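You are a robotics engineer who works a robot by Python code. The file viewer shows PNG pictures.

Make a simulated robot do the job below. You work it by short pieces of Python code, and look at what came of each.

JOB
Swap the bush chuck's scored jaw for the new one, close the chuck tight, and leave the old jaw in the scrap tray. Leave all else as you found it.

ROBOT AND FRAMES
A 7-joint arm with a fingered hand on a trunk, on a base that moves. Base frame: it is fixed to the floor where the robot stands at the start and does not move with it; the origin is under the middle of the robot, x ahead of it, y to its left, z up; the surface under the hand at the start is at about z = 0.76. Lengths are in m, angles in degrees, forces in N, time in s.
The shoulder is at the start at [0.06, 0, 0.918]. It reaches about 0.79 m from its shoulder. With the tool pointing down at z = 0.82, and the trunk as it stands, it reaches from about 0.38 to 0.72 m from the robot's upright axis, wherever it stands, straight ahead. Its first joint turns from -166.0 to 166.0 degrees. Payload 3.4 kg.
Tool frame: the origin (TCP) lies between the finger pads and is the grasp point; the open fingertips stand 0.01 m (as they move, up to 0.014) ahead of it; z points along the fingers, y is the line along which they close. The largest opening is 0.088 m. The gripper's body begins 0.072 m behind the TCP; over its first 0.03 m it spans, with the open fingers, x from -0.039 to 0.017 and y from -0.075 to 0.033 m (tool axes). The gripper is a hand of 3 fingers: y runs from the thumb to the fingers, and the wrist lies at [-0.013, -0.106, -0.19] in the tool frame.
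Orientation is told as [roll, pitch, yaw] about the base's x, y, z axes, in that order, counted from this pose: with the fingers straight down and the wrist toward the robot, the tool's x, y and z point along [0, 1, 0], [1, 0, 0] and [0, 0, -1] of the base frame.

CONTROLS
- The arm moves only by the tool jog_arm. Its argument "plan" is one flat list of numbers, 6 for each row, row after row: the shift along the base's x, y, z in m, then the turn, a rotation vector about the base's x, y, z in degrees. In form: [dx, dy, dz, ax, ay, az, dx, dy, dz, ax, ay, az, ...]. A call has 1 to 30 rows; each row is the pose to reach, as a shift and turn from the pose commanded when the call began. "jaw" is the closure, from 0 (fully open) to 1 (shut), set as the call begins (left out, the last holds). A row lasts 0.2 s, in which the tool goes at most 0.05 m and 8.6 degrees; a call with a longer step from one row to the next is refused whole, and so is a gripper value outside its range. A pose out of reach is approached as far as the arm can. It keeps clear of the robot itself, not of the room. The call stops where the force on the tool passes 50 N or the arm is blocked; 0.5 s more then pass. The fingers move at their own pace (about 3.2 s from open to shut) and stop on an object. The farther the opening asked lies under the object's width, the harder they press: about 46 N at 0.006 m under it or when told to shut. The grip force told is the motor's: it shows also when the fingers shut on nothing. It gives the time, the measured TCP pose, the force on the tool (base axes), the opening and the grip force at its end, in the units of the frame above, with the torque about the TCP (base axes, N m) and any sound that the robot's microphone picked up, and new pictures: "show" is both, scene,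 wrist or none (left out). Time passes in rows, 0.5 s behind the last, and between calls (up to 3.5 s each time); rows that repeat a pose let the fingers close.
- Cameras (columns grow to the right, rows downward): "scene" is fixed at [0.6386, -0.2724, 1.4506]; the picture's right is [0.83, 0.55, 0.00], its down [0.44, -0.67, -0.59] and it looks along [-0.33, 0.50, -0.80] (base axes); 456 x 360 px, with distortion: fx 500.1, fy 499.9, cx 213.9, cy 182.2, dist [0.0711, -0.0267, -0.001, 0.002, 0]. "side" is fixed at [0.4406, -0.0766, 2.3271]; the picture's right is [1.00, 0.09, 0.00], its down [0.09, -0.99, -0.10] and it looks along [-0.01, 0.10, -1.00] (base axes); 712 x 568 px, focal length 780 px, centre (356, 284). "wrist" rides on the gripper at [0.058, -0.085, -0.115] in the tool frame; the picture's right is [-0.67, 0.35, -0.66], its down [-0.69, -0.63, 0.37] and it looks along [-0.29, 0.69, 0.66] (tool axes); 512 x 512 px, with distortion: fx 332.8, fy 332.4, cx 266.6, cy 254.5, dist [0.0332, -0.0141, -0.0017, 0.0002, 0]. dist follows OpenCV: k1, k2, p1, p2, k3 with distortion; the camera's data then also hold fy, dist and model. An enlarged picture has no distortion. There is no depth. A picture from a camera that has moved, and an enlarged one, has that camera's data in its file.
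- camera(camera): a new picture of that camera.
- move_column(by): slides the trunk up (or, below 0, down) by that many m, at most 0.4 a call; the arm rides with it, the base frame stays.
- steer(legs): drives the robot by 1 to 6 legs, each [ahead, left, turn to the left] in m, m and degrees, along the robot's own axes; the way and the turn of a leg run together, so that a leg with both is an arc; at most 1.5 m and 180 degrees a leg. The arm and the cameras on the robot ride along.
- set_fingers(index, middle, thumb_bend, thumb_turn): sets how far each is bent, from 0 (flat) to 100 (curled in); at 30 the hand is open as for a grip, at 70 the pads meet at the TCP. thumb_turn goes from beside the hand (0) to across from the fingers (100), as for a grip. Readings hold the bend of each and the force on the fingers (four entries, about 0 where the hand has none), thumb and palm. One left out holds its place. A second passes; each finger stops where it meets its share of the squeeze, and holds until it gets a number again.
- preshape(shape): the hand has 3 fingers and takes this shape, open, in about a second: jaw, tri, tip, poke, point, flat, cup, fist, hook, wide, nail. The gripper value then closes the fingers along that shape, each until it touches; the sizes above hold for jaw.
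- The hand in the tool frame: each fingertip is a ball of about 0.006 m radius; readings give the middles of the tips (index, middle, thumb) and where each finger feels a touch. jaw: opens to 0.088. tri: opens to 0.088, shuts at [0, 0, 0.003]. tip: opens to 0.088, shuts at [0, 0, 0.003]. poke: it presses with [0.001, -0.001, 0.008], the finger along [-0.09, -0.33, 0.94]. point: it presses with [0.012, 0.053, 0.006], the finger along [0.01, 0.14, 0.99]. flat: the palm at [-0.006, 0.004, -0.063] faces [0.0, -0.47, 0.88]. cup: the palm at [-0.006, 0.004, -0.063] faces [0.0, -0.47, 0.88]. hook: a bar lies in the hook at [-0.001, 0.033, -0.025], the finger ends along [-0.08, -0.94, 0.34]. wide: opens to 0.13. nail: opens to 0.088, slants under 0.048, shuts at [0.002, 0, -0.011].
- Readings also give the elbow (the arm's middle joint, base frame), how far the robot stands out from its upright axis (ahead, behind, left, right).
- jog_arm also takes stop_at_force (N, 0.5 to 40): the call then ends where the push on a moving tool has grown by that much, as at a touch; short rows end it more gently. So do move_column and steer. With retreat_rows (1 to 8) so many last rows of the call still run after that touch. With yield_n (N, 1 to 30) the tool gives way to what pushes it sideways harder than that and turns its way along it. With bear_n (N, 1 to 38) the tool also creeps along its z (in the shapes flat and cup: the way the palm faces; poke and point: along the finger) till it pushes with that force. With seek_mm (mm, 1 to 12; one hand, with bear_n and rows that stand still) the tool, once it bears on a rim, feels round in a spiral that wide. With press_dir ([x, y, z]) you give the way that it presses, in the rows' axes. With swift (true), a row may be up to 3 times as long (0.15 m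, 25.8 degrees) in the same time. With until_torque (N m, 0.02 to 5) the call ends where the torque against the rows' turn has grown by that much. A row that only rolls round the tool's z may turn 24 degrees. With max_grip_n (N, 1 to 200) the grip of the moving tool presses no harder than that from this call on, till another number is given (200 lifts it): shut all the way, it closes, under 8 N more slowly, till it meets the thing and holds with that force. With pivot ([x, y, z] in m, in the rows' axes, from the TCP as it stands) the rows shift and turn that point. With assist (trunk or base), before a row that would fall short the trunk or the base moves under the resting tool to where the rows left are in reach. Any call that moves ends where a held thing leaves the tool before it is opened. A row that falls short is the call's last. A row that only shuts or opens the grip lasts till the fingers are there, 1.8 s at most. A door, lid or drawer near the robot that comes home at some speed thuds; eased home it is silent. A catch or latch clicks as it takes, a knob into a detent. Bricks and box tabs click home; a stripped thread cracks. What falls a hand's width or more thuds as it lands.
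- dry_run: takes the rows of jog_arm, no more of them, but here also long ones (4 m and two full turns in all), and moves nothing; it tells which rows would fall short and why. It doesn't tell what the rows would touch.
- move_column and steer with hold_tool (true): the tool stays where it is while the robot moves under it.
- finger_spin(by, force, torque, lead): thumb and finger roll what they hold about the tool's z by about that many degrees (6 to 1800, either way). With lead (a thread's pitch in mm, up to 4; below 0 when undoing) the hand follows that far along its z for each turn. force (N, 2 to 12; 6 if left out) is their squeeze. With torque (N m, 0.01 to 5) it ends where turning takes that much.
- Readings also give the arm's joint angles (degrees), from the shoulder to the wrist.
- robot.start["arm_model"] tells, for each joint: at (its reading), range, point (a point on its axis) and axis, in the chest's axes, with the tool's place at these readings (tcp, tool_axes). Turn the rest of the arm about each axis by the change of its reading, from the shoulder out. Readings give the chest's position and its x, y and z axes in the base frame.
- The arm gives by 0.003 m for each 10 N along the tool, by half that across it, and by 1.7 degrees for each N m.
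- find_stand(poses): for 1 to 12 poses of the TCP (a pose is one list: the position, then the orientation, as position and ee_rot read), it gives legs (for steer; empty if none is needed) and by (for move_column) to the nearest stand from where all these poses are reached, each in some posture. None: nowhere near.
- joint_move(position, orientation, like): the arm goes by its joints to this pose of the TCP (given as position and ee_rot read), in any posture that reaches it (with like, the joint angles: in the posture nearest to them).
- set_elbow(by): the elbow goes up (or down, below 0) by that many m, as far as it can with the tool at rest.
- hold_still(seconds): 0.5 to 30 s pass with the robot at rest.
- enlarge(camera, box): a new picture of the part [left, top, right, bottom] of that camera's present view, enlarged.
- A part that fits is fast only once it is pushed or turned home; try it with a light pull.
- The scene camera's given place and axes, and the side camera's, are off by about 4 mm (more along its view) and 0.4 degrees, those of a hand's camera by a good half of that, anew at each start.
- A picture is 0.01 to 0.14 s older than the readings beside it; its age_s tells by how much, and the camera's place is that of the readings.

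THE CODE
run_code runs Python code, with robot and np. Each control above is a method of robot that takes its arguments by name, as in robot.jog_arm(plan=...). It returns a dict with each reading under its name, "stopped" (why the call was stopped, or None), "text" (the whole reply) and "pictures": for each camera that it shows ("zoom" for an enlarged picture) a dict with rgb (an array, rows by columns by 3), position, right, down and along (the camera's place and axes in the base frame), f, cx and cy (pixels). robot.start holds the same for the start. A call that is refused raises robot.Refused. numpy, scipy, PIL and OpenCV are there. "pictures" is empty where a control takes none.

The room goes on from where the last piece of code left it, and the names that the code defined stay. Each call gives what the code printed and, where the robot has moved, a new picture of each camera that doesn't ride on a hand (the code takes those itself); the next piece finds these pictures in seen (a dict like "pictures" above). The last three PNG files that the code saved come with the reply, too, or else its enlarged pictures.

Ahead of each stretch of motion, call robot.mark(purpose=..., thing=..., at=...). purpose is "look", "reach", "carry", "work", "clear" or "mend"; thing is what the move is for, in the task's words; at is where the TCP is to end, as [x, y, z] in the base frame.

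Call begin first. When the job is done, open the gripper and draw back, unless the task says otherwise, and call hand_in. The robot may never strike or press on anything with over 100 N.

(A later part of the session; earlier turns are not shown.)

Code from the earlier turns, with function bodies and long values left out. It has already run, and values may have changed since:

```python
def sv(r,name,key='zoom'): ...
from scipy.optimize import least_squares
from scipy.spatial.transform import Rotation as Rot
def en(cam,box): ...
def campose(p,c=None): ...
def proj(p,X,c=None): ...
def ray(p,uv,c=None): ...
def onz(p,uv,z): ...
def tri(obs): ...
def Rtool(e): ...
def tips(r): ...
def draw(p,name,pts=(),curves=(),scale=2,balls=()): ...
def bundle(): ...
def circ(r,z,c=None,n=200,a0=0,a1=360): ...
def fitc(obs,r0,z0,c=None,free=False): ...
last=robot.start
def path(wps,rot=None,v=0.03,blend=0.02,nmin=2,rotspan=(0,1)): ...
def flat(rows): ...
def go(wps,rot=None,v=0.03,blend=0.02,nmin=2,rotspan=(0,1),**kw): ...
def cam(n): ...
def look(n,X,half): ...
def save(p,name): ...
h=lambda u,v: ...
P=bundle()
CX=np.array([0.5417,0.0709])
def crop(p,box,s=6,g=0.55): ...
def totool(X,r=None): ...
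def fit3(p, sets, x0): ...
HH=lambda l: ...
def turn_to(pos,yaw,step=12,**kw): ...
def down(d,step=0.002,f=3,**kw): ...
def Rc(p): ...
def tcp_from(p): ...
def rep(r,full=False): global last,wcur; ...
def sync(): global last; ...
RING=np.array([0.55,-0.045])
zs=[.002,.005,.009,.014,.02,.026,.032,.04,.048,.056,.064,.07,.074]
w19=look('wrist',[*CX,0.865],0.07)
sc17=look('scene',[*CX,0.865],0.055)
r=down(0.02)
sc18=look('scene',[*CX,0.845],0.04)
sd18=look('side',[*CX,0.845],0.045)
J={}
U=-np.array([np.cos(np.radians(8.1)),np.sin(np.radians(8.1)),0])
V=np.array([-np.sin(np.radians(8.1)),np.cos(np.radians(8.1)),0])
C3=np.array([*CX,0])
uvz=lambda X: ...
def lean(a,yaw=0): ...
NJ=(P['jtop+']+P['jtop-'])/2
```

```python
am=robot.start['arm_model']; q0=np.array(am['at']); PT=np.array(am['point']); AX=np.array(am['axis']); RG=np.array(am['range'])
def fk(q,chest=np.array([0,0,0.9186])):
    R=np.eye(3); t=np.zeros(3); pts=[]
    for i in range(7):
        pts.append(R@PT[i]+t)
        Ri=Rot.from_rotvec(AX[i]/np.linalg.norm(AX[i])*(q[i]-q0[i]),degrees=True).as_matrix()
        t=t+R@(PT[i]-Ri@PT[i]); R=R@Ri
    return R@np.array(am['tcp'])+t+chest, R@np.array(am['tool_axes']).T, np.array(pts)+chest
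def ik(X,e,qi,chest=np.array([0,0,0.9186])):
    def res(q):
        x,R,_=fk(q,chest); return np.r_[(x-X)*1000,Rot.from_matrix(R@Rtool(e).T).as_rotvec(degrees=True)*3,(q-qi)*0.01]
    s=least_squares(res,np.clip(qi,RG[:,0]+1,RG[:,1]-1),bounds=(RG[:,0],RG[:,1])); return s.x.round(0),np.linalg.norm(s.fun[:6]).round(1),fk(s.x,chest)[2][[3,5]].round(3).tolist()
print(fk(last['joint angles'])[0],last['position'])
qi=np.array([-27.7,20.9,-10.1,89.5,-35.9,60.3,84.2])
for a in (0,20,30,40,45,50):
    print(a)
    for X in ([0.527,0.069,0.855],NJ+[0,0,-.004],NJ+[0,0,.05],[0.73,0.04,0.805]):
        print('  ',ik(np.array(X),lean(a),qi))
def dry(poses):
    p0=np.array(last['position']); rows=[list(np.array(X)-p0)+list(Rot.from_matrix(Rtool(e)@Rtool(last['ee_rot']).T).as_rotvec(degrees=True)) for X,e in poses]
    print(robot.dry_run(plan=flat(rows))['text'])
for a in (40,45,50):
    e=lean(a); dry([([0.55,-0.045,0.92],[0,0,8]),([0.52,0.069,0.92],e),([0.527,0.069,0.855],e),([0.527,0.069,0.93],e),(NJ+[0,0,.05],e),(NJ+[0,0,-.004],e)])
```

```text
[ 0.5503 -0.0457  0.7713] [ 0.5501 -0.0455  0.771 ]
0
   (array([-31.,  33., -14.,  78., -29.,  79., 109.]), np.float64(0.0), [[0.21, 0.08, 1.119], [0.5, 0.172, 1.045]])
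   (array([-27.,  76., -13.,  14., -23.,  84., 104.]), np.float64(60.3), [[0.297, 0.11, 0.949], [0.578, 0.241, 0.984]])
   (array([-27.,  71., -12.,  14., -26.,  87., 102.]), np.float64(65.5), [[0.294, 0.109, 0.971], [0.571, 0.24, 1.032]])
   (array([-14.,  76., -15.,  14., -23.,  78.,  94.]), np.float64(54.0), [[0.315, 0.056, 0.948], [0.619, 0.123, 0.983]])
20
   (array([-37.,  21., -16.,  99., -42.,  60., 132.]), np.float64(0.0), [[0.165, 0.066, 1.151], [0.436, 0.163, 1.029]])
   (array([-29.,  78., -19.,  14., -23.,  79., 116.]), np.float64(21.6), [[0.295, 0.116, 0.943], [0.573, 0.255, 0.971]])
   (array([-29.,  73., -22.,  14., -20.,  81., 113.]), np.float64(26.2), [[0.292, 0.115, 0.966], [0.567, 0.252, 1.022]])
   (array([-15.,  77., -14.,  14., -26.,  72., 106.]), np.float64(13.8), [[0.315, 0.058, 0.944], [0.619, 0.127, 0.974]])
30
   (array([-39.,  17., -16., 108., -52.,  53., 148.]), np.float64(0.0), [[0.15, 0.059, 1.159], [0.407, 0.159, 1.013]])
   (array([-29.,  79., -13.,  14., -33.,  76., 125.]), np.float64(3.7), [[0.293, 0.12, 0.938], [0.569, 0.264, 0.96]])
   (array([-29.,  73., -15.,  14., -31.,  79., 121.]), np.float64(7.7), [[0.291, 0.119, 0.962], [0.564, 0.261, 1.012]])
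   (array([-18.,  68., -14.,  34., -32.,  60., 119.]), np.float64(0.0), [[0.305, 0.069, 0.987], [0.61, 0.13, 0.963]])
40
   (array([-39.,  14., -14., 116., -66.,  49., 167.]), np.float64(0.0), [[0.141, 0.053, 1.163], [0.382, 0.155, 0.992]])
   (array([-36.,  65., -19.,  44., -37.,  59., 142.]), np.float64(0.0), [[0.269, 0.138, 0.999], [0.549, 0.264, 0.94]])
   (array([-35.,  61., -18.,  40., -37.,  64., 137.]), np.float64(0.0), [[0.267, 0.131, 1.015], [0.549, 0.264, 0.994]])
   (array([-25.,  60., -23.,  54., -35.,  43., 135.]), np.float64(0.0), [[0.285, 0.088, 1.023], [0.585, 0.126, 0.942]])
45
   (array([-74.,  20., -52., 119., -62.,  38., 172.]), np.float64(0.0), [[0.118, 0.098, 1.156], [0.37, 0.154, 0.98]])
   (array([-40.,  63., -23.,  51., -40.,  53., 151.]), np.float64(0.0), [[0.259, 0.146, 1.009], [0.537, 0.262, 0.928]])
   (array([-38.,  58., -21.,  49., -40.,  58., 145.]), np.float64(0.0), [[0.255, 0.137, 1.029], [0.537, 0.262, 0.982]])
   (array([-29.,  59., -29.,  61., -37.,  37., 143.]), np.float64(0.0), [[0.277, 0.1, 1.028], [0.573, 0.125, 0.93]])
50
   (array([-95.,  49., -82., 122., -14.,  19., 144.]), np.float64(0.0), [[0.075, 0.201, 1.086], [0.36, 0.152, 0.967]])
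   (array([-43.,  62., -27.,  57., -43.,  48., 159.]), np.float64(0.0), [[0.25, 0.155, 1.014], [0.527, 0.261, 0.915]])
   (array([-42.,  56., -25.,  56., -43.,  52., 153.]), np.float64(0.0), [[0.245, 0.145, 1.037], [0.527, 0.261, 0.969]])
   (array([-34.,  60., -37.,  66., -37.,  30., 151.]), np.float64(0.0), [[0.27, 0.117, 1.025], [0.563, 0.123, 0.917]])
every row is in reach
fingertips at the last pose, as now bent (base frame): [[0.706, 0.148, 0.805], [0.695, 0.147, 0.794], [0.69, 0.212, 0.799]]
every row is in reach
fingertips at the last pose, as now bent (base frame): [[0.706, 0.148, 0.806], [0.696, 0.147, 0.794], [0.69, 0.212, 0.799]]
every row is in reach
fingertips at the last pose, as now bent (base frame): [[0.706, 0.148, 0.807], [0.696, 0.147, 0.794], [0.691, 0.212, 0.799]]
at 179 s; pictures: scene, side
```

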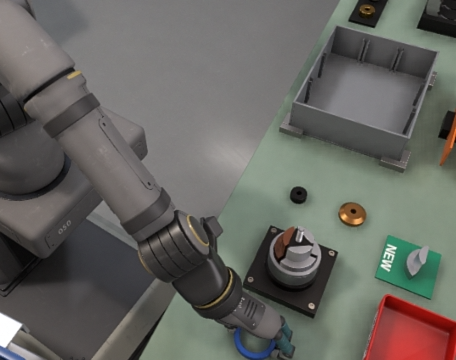

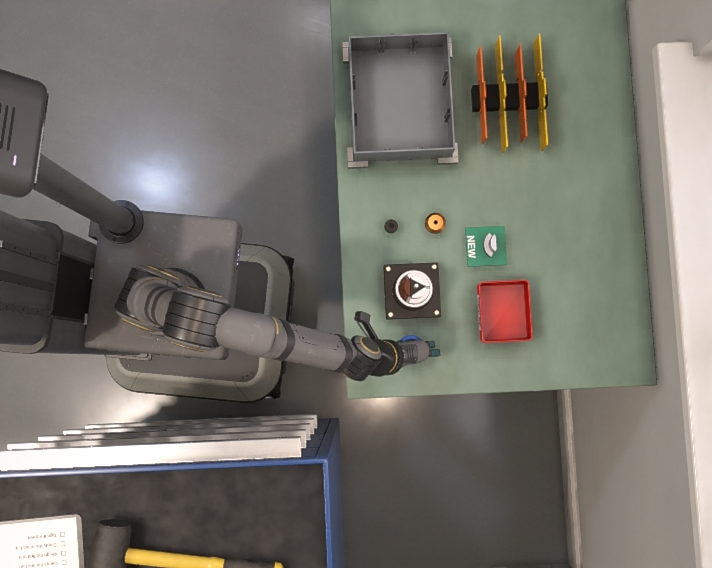

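```python
EL=lean(36); ZT=Rtool(EL)[:,2]
def UVZ(u,v,z): return C3+U*u/1000+V*v/1000+np.array([0,0,z/1000])
G_OLD=UVZ(14.3,-0.3,851)-0.003*ZT; print(G_OLD)
robot.mark(purpose='clear',thing="the chuck's blue ring",at=[*RING,0.82])
rep(robot.jog_arm(plan=[0]*6,jaw=0.22))
robot.mark(purpose='reach',thing="the scored jaw",at=[float(x) for x in G_OLD])
p=np.array(last['position'])
r=go([[p[0],p[1],0.90],G_OLD-0.10*ZT,G_OLD-0.06*ZT],rot=EL,v=0.03,blend=0.06,rotspan=(0.12,0.97),jaw=0.1)
r=rep(robot.preshape(shape='tip'),True)
```

```text
[0.5258 0.0683 0.8534]
t 180.2 pos [ 0.5506 -0.046   0.7708] rot [-0.4 -0.1  8. ] F [0.5, 0.5, 0.4] T [-0.02, 0.01, -0.04] w 0.0694 gf 0.2 ff [0.1, 0.1, 0.0, 0.0, 0.0, 0.0] stop None
    {'mean force': [0.04, 0.0, -0.34]}
t 185.5 pos [0.4901 0.0637 0.9022] rot [ 35.8  -0.1 -81.9] F [-0.1, -0.7, 0.6] T [0.02, 0.0, -0.02] w 0.0795 gf 0.0 ff [0.0, 0.0, 0.0, 0.0, 0.0, 0.0] stop None
t: 186.4
position: [0.4899, 0.0642, 0.9015]
ee_rot: [35.9, -0.2, -81.8]
contact_force: [-0.3, -0.9, 0.1]
wrist_torque: [-0.02, 0.02, 0.02]
grip_width: 0.0814
finger_force: 0.0
shape: tip
bend: [31.0, 92.0, 34.0, 98.0]
finger forces: [0.1, 0.0, 0.0, 0.0, 0.0, 0.0]
fingertips: [[0.0, 0.0478, 0.0024], [-0.008, -0.0028, -0.0386], [0.0, -0.0508, 0.0007]]
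joint angles: [-36.6, 2.9, -9.7, 117.9, -58.9, 56.8, 154.3]
elbow: [0.1019, 0.0235, 1.1778]
trunk travel left (down, up): [-0.392, 0.198]
robot x, y, heading: [-0.0037, 0.0031, 0.1]
stands out: [0.508, 0.245, 0.237, 0.237]
chest position: [-0.0007, 0.0004, 0.9186]
chest axes: [[1.0, 0.0, 0.0004], [0.0, 1.0, -0.0007], [-0.0004, 0.0007, 1.0]]
steady [0.4901 0.0639 0.9022] [ 35.85  -0.14 -81.82]
at 187 s; pictures: scene, side
```

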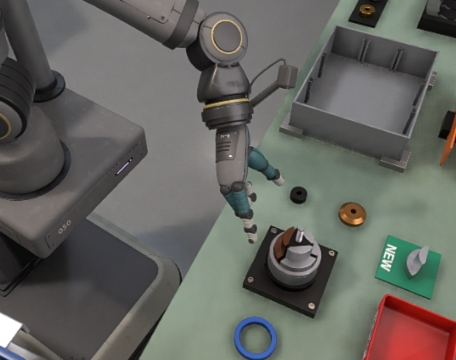

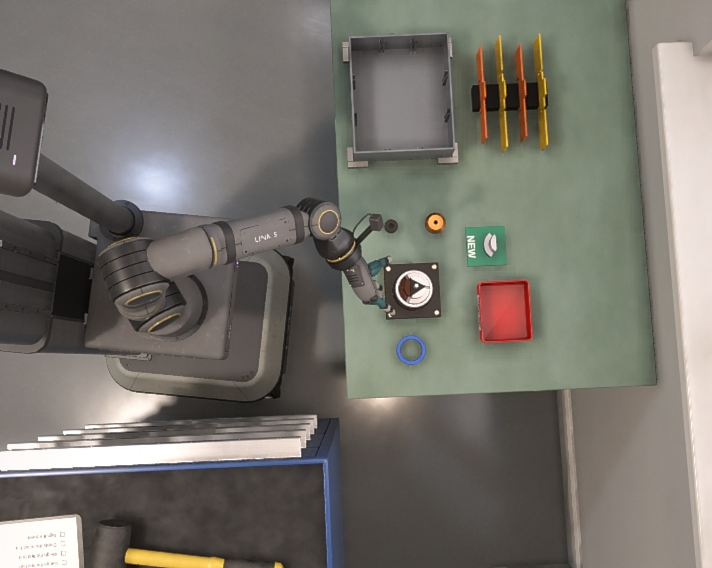

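```python
r=go([G_OLD-0.007*ZT],rot=EL,v=0.01,jaw=0.5)
print(r['fingertips'])
T=tips(r); print([uvz(t) for t in T])
def views(X,half=0.035,pts=(),balls=()):
    a=look('wrist',X,half*1.2); b=look('scene',X,half); c=look('side',X,half*1.2)
    draw(a,'a.png',pts,balls=balls); draw(b,'b.png',pts,balls=balls); draw(c,'c.png',pts,balls=balls); return a,b,c
JP=[J[k] for k in ('o_top+','o_top-','n1_top','n2_top','stud','n1b','n2b')]
v1=views(UVZ(12,0,855),pts=JP+list(T),balls=T)
```

```text
t 190.7 pos [0.5211 0.0673 0.8593] rot [ 36.4   0.  -81.8] F [0.6, 0.5, 0.1] T [0.02, 0.0, 0.03] w 0.0439 gf 0.1 ff [0.0, 0.1, 0.1, 0.1, 0.1, 0.1] stop None
[[-0.0006, 0.0283, 0.0033], [-0.0074, -0.0035, -0.0395], [-0.0003, -0.0292, 0.0032]]
[array([ 19.4, -29. , 856.3]), array([ 50.3,   2.8, 886.7]), array([ 19.3,  28.5, 856.6])]
at 191 s; pictures: scene, side, a.png, b.png, c.png
```

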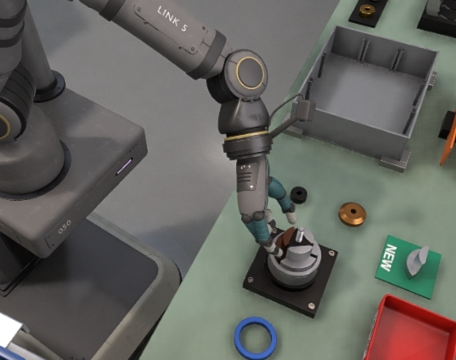

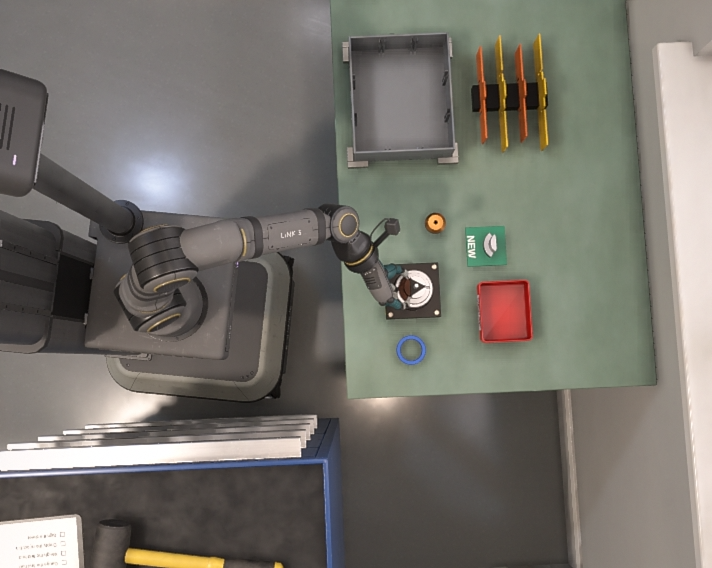

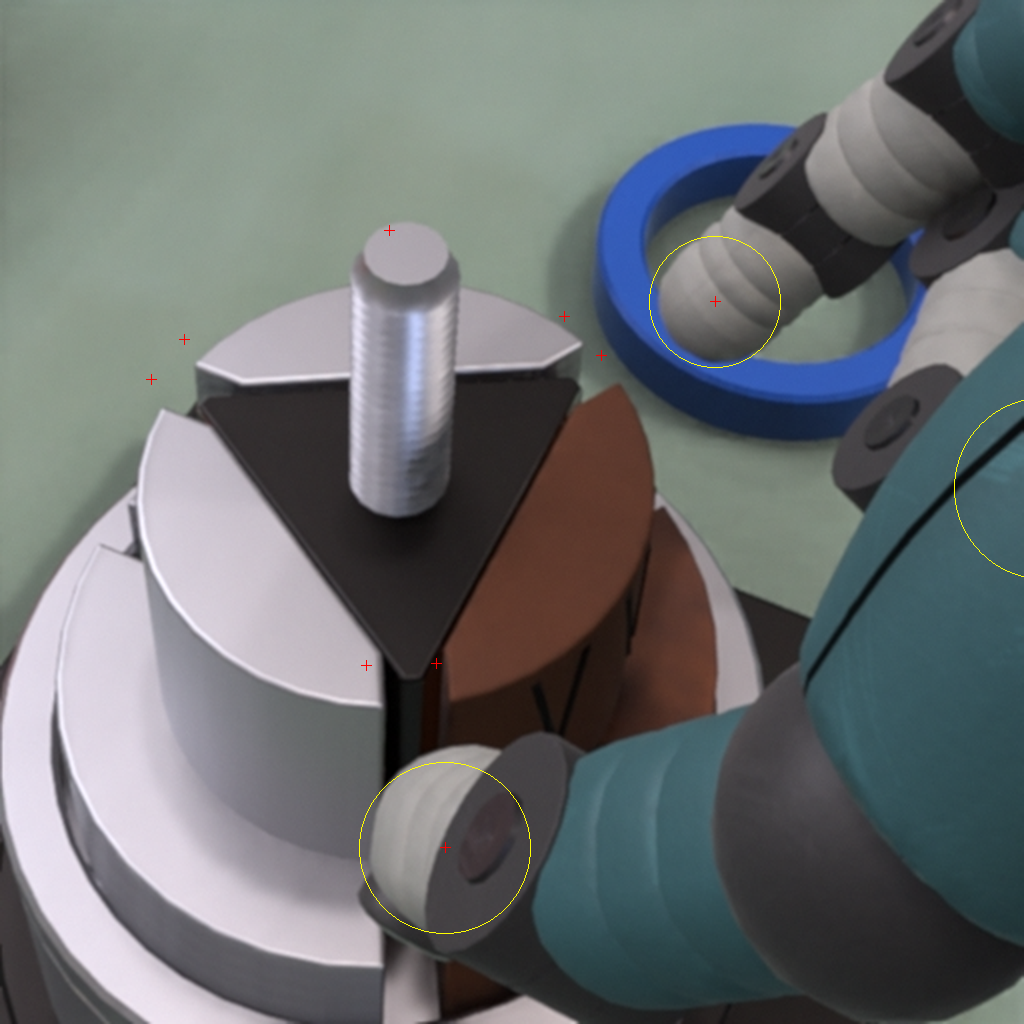

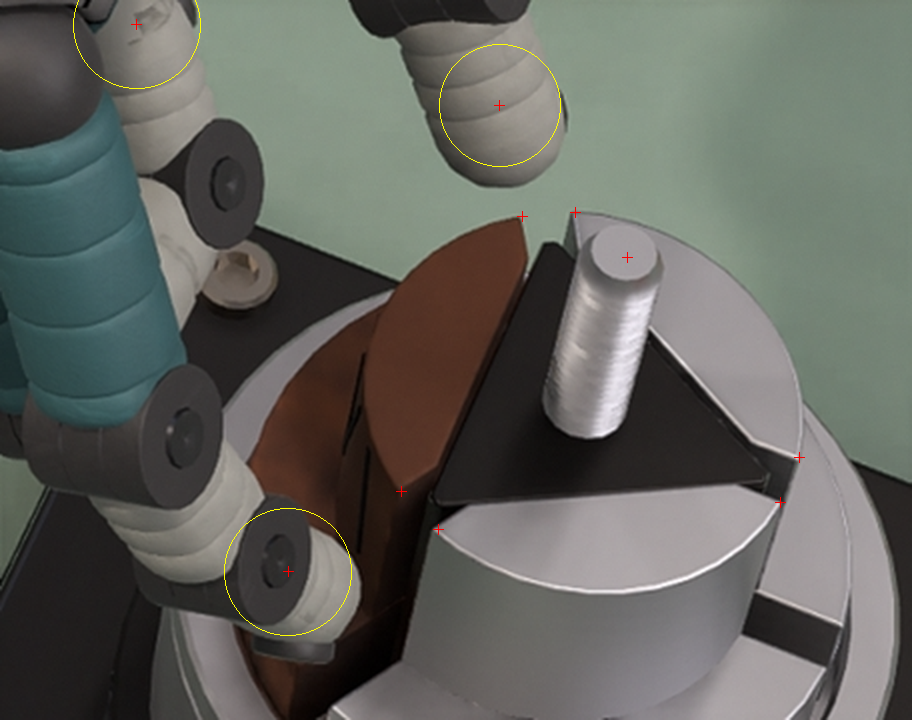

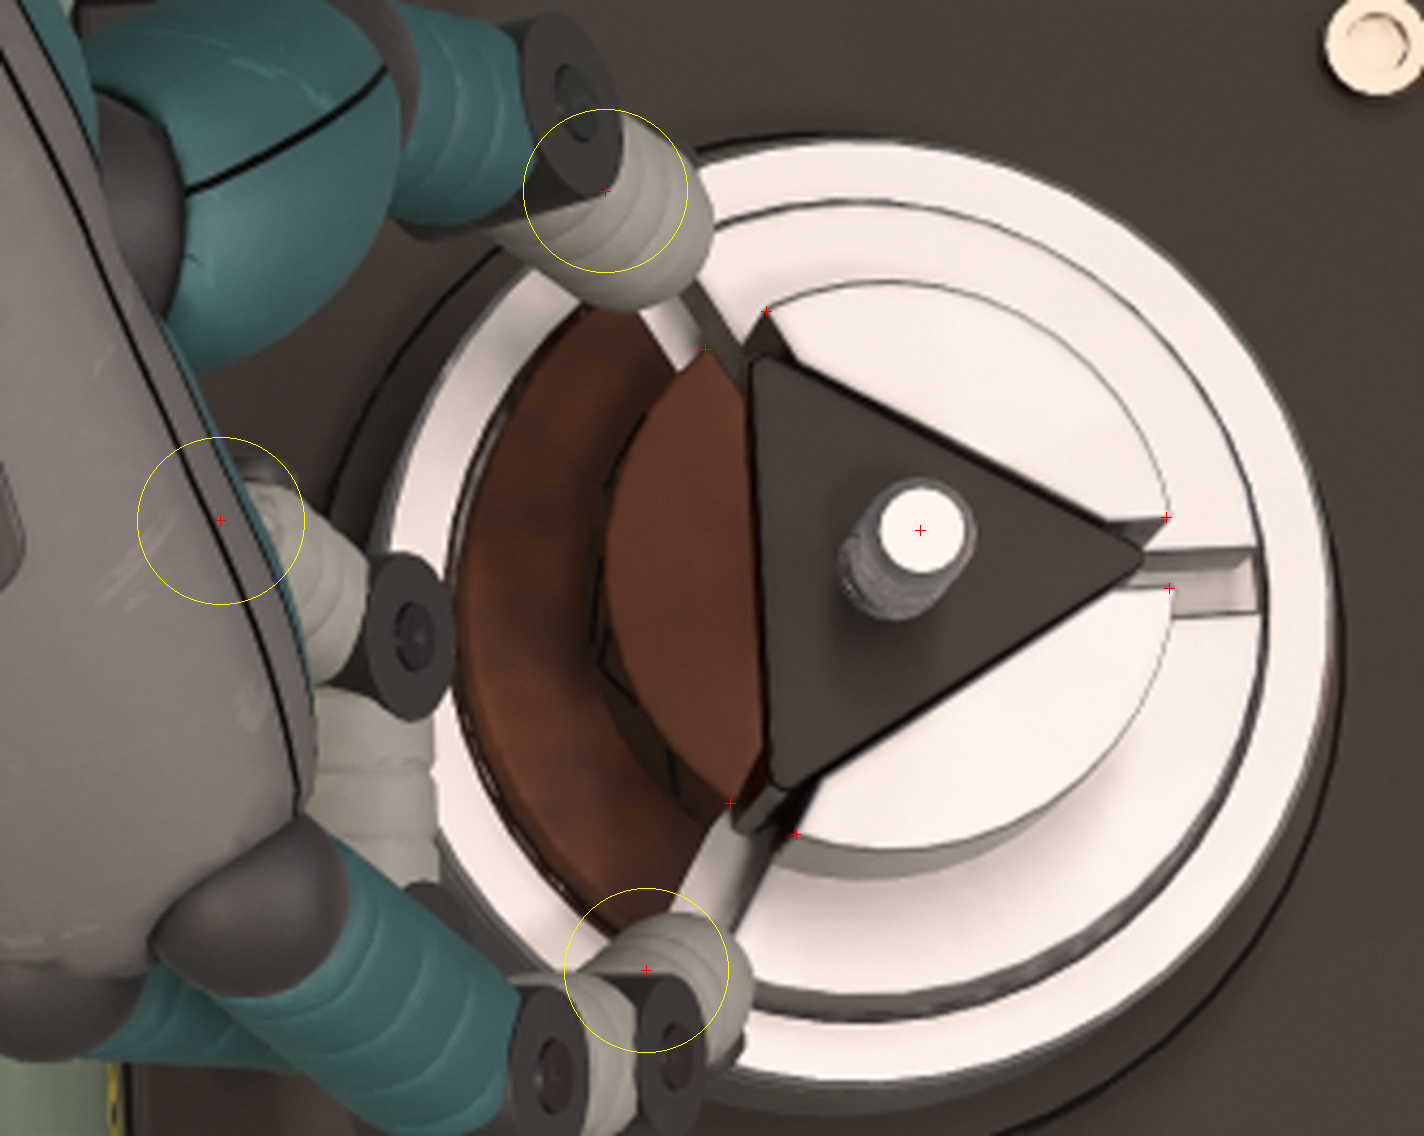

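```python
a,b,c=v1
for n,s_,d_ in (('thumb',(503,125),(632,227)),('index',(298,585),(673,993))):
    X,e=tri([(b,h(*s_)),(c,h(*d_))]); print(n,uvz(X),e)
def wshift(p,obs):
    s=least_squares(lambda d:np.concatenate([proj(p,X-d)-np.array(h(*uv)) for X,uv in obs]),np.zeros(3),x_scale=.001); return s.x,s.fun.round(1)
d,e=wshift(a,[(J['o_top+'],(453,699)),(J['o_top-'],(619,384)),(J['n1_top'],(380,705)),(J['n2_top'],(581,343)),(J['stud'],(406,254)),(J['n1b'],(163,409)),(J['n2b'],(196,365))])
print('true - read',d,d@U,d@V,e, tcp_from(a)[0]-last['position'])
```

```text
thumb [ 17.8  25.6 858.3] [np.float64(0.2), np.float64(0.2)]
index [ 17.7 -30.9 858.2] [np.float64(0.1), np.float64(0.1)]
true - read [ 0.0031 -0.0024 -0.0011] -0.0027167864571704084 -0.0028368182913484515 [ 0.2  0.7  0.1 -1.2  1.3 -0.8  0.2 -1.1 -0.2  2.7 -1.2 -1.  -0.5  0.3] [-0.0001  0.0003  0.0006]
at 191 s; pictures: none, as the robot has not moved
```

```python
def rel(d,n=3,**kw):
    d=np.array(d,float); t=np.arange(1,n+1)/n; s=3*t*t-2*t**3 if n>3 else t
    return rep(robot.jog_arm(plan=flat([list(d*q)+[0,0,0] for q in s]),**kw))
duv=lambda u,v,z:(U*u+V*v+np.array([0,0,z]))/1000
r=rel(duv(-3.1,2.3,-6.3),jaw=0.57)
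T=tips(r); print([uvz(t) for t in T])
v2=views(UVZ(12,0,855),pts=[UVZ(14.3,25,851),UVZ(14.3,-25.5,851),UVZ(12.6,16.4,851),UVZ(12.6,-17.1,851)],balls=[UVZ(14.3,25,851),UVZ(14.3,-25.5,851)])
```

```text
t 191.8 pos [0.5249 0.0704 0.8517] rot [ 36.4   0.  -81.7] F [0.1, 0.1, 0.0] T [0.0, 0.02, -0.01] w 0.0378 gf 0.1 ff [0.1, 0.0, 0.0, 0.0, 0.1, 0.0] stop None
[array([ 14.5, -23.8, 849.2]), array([ 45.7,   5.2, 880.5]), array([ 15. ,  27. , 849.3])]
at 192 s; pictures: scene, side, a.png, b.png, c.png
```

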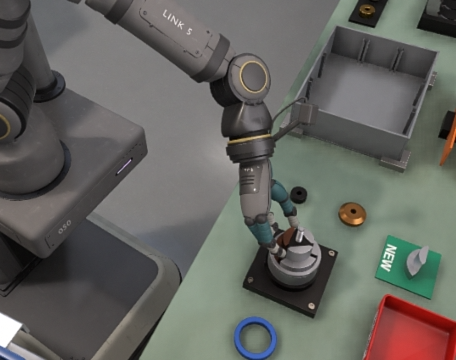

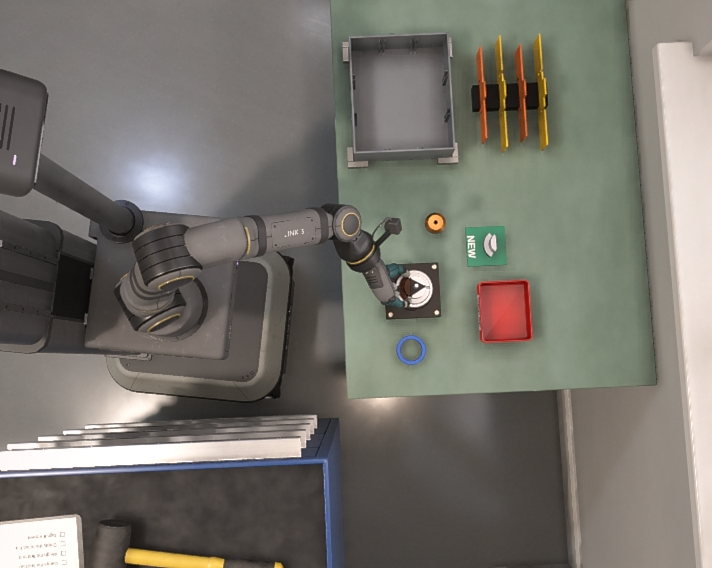

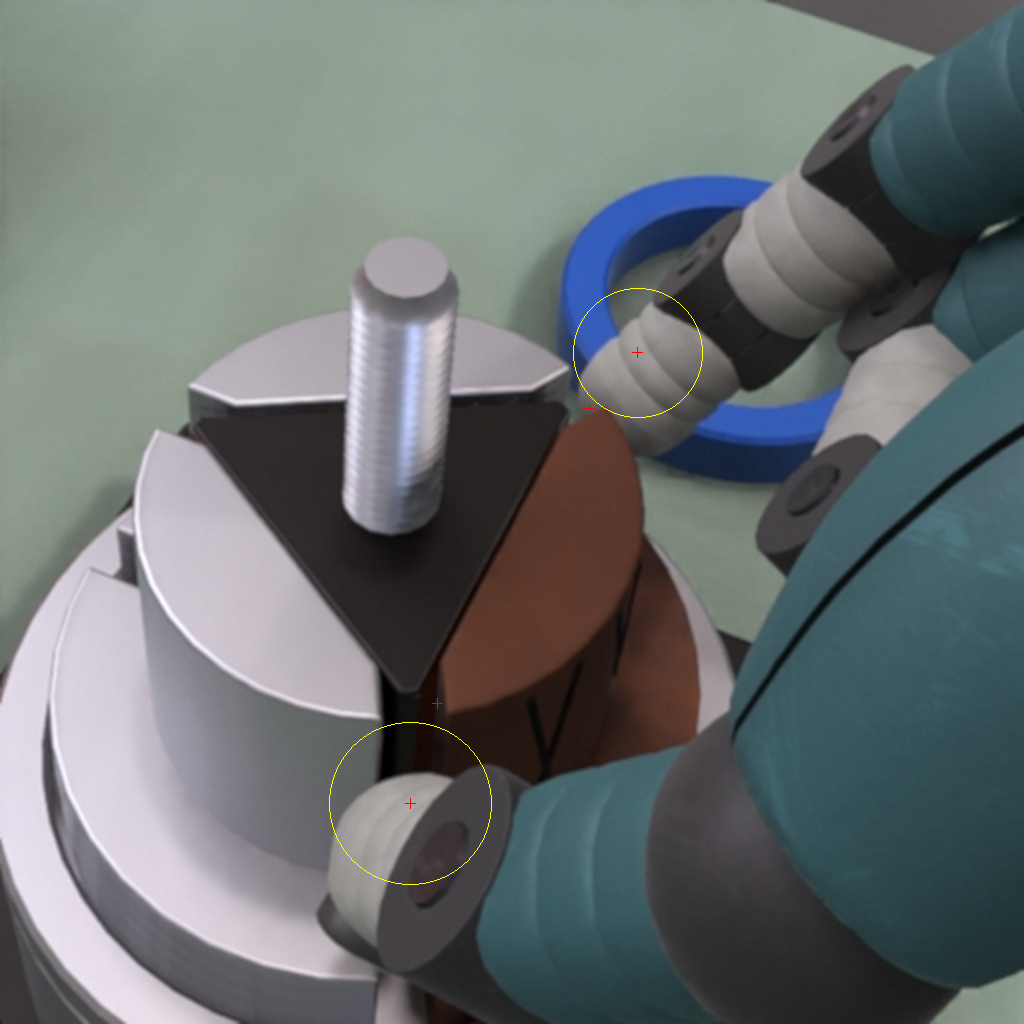

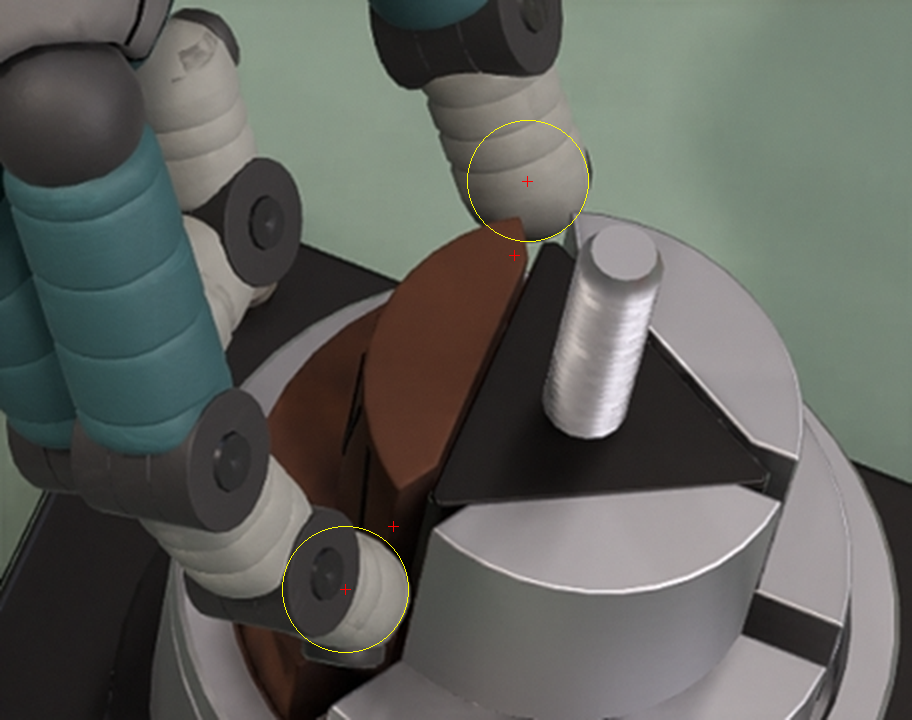

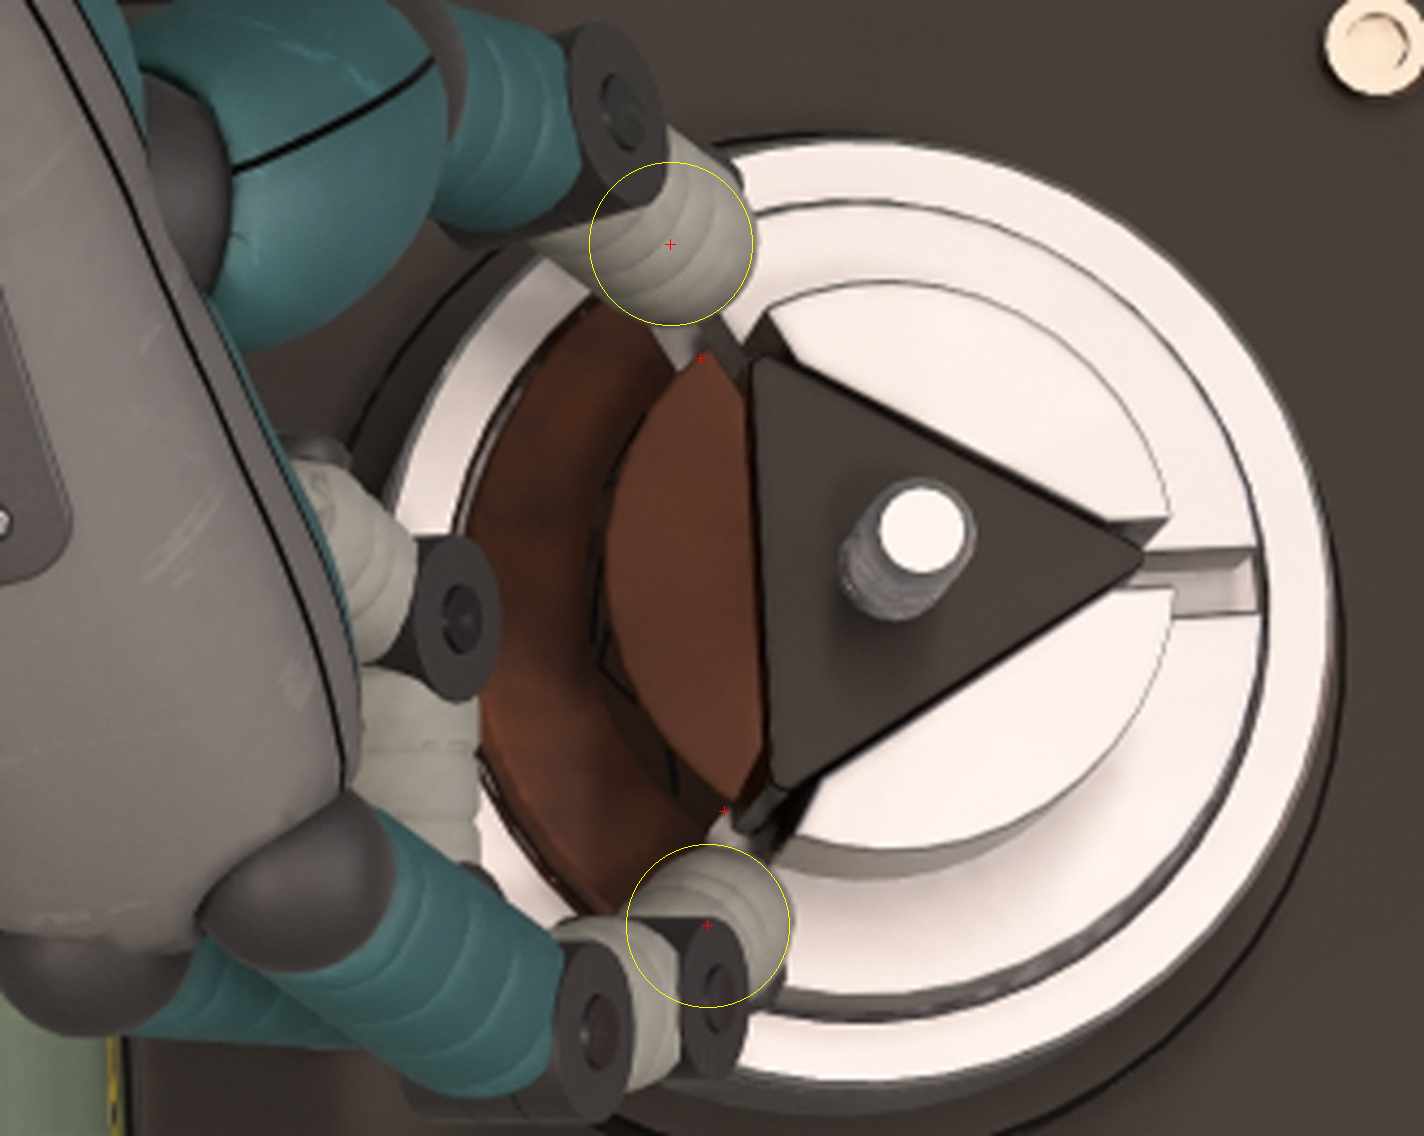

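```python
r=rep(robot.jog_arm(plan=[0]*6,jaw=1.0,max_grip_n=5),True)
old_grip=r
v3=views(UVZ(12,0,855))
```

```text
t: 193.1
position: [0.5252, 0.0692, 0.8521]
ee_rot: [36.4, 0.0, -81.7]
contact_force: [-0.9, 0.5, -0.5]
mean force: [-0.38, 0.02, 0.07]
wrist_torque: [-0.01, 0.03, 0.04]
grip_width: 0.0294
finger_force: 2.9
shape: tip
bend: [57.0, 97.0, 56.0, 100.0]
finger forces: [2.6, 0.0, 0.0, 0.1, 2.8, 0.0]
fingertips: [[-0.0002, 0.0201, 0.0035], [-0.0074, -0.0026, -0.0448], [-0.001, -0.021, 0.0026]]
touch: [[0.0023, 0.016, 0.0039], -, [0.0023, -0.0168, 0.0043]]
joint angles: [-35.2, 14.6, -10.7, 113.7, -62.2, 50.3, 161.1]
elbow: [0.1438, 0.0464, 1.163]
joints allow a turn about the tool's z of: [130.0, -60.0]
trunk travel left (down, up): [-0.392, 0.198]
robot x, y, heading: [-0.0037, 0.0031, 0.1]
stands out: [0.538, 0.245, 0.237, 0.237]
chest position: [-0.0007, 0.0004, 0.9186]
chest axes: [[1.0, 0.0, 0.0004], [0.0, 1.0, -0.0008], [-0.0004, 0.0008, 1.0]]
steady [0.5245 0.0703 0.8517] [ 36.39   0.01 -81.7 ]
at 193 s; pictures: scene, side, a.png, b.png, c.png
```

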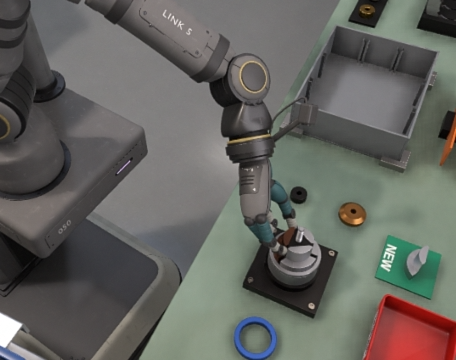

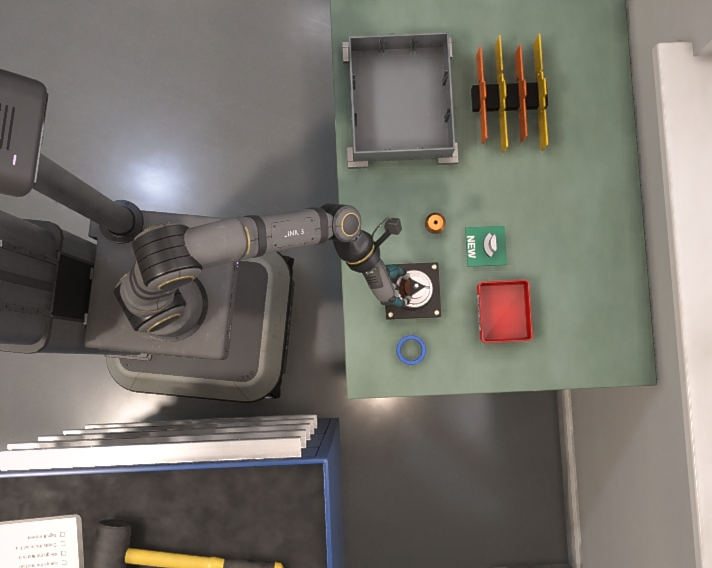

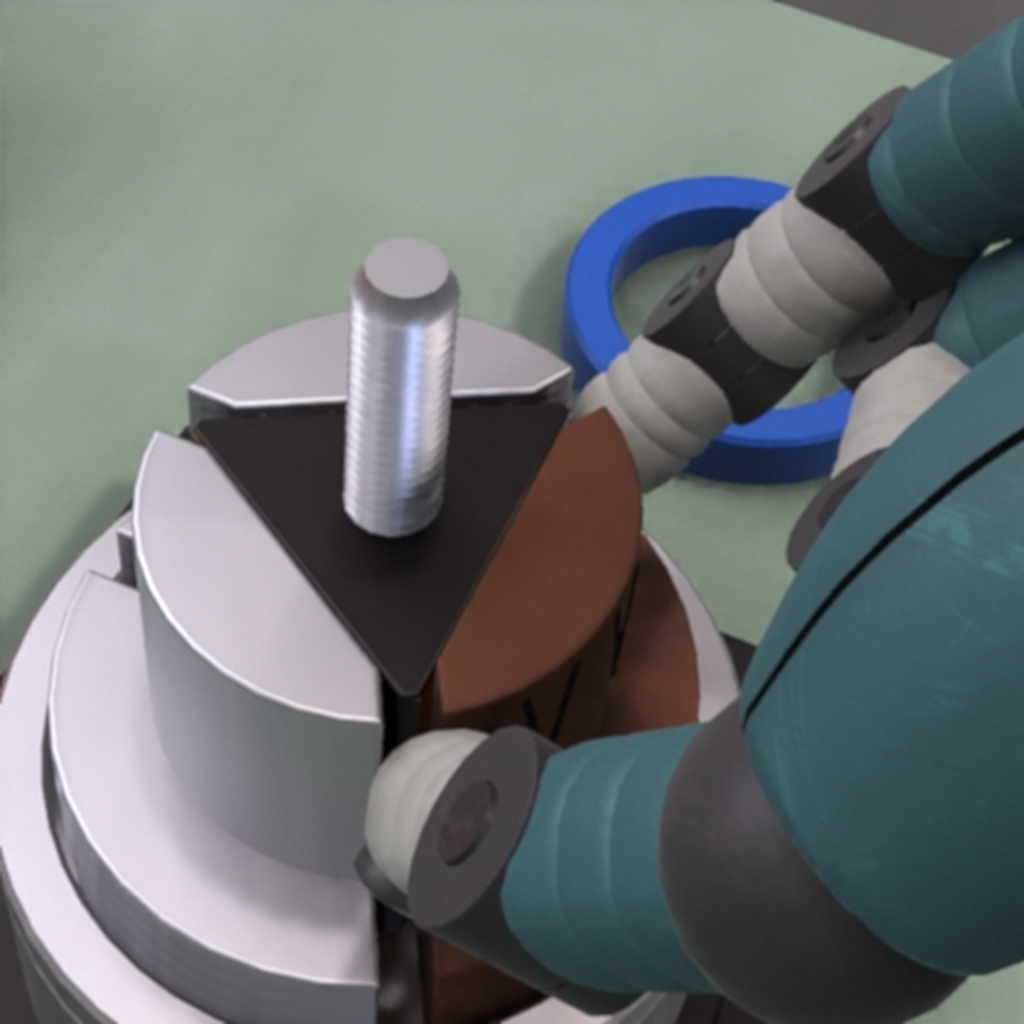

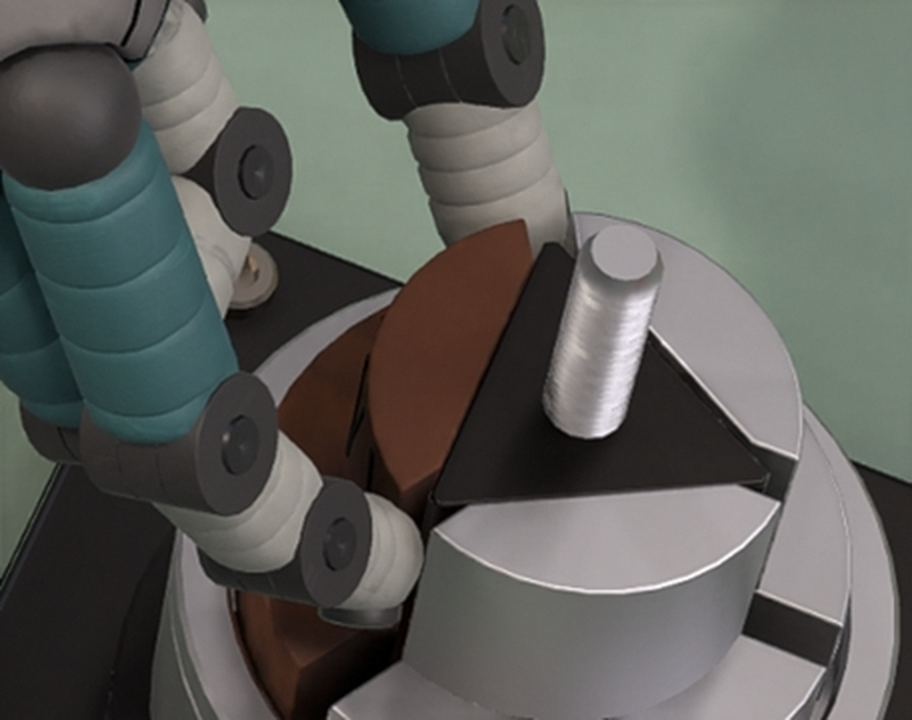

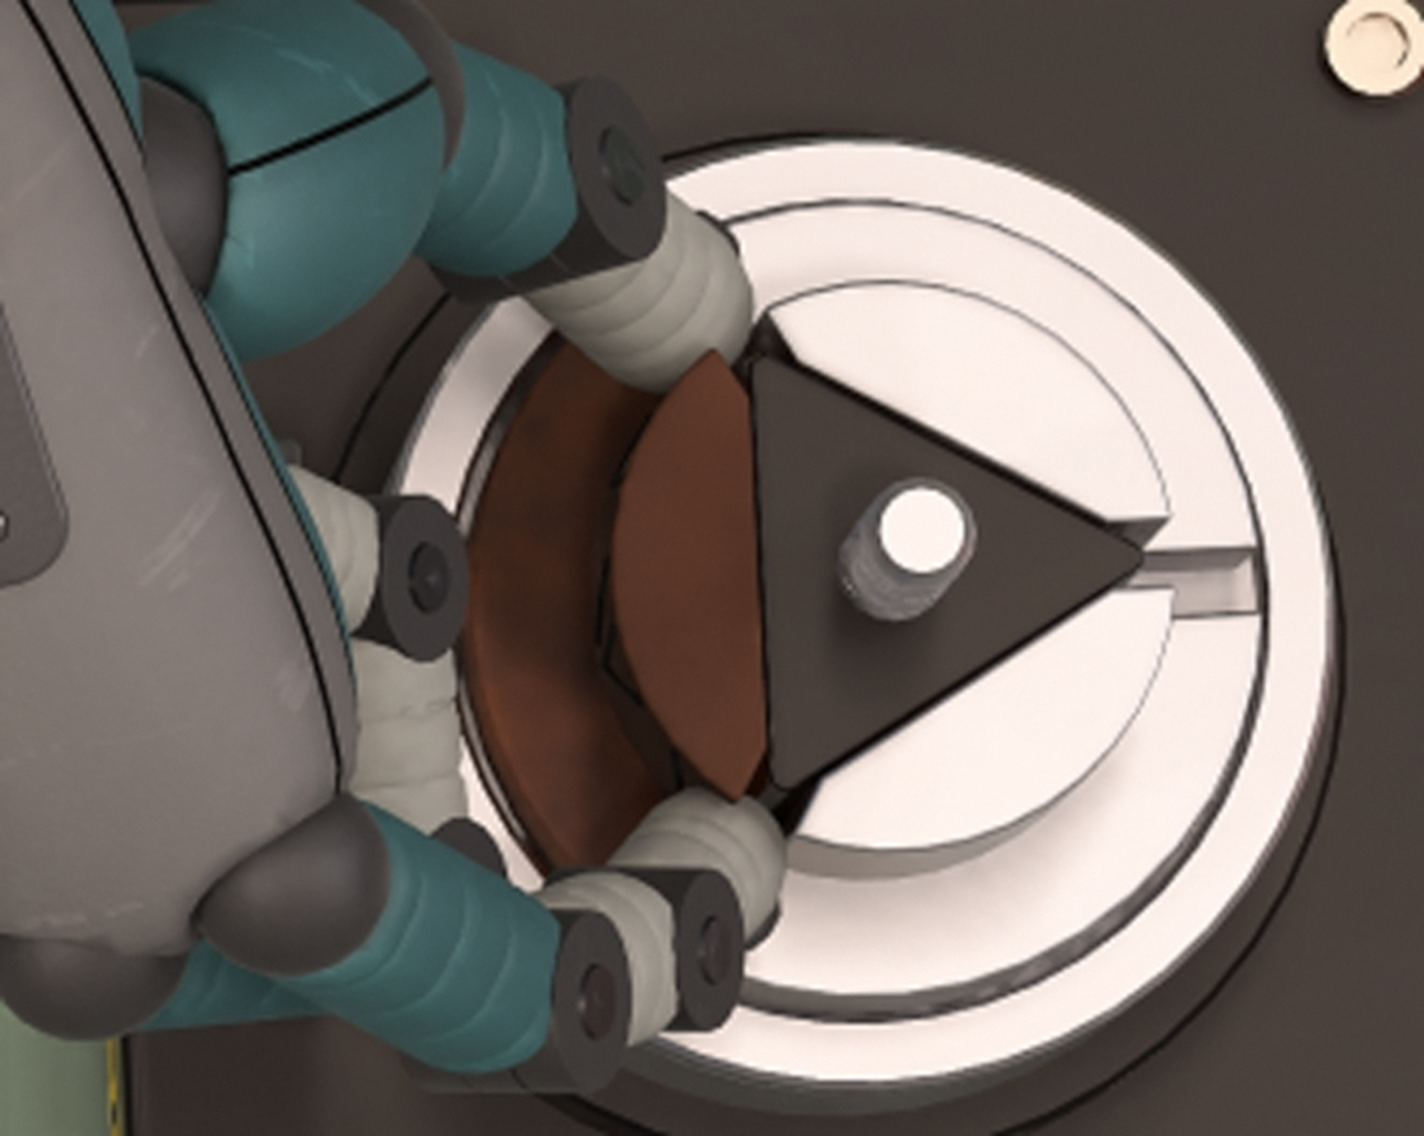

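```python
robot.mark(purpose='carry',thing="the scored jaw, to the scrap tray",at=[0.735,0.045,0.803])
zs=[0,.001,.003,.006,.009,.012,.015,.018]
r=rep(robot.jog_arm(plan=flat([list(duv(0.4*min(1,z/.006),0,z*1000))+[0,0,0] for z in zs]),stop_at_force=5),True)
v4=views(UVZ(12,0,860))
```

```text
t: 195.3
position: [0.5254, 0.0695, 0.8708]
ee_rot: [36.4, 0.0, -81.7]
contact_force: [-0.9, 0.1, 0.2]
wrist_torque: [0.01, -0.02, 0.0]
grip_width: 0.0189
finger_force: 0.1
shape: tip
bend: [61.0, 94.0, 61.0, 100.0]
finger forces: [0.0, 0.0, 0.0, 0.1, 0.0, 0.0]
fingertips: [[0.0001, 0.015, 0.003], [-0.0074, -0.0042, -0.042], [-0.0005, -0.0165, 0.0025]]
joint angles: [-35.0, 12.6, -10.4, 112.5, -60.5, 52.0, 157.7]
elbow: [0.135, 0.0486, 1.1654]
joints allow a turn about the tool's z of: [130.0, -70.0]
trunk travel left (down, up): [-0.391, 0.199]
robot x, y, heading: [-0.0037, 0.0031, 0.1]
stands out: [0.538, 0.245, 0.237, 0.237]
chest position: [-0.0006, 0.0004, 0.9186]
chest axes: [[1.0, 0.0, 0.0003], [0.0, 1.0, -0.0008], [-0.0003, 0.0008, 1.0]]
stopped in row 8: the held thing left the tool; the commanded pose is now the measured one
steady [0.5247 0.0688 0.8706] [ 36.39   0.01 -81.73]
at 196 s; pictures: scene, side, a.png, b.png, c.png
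```

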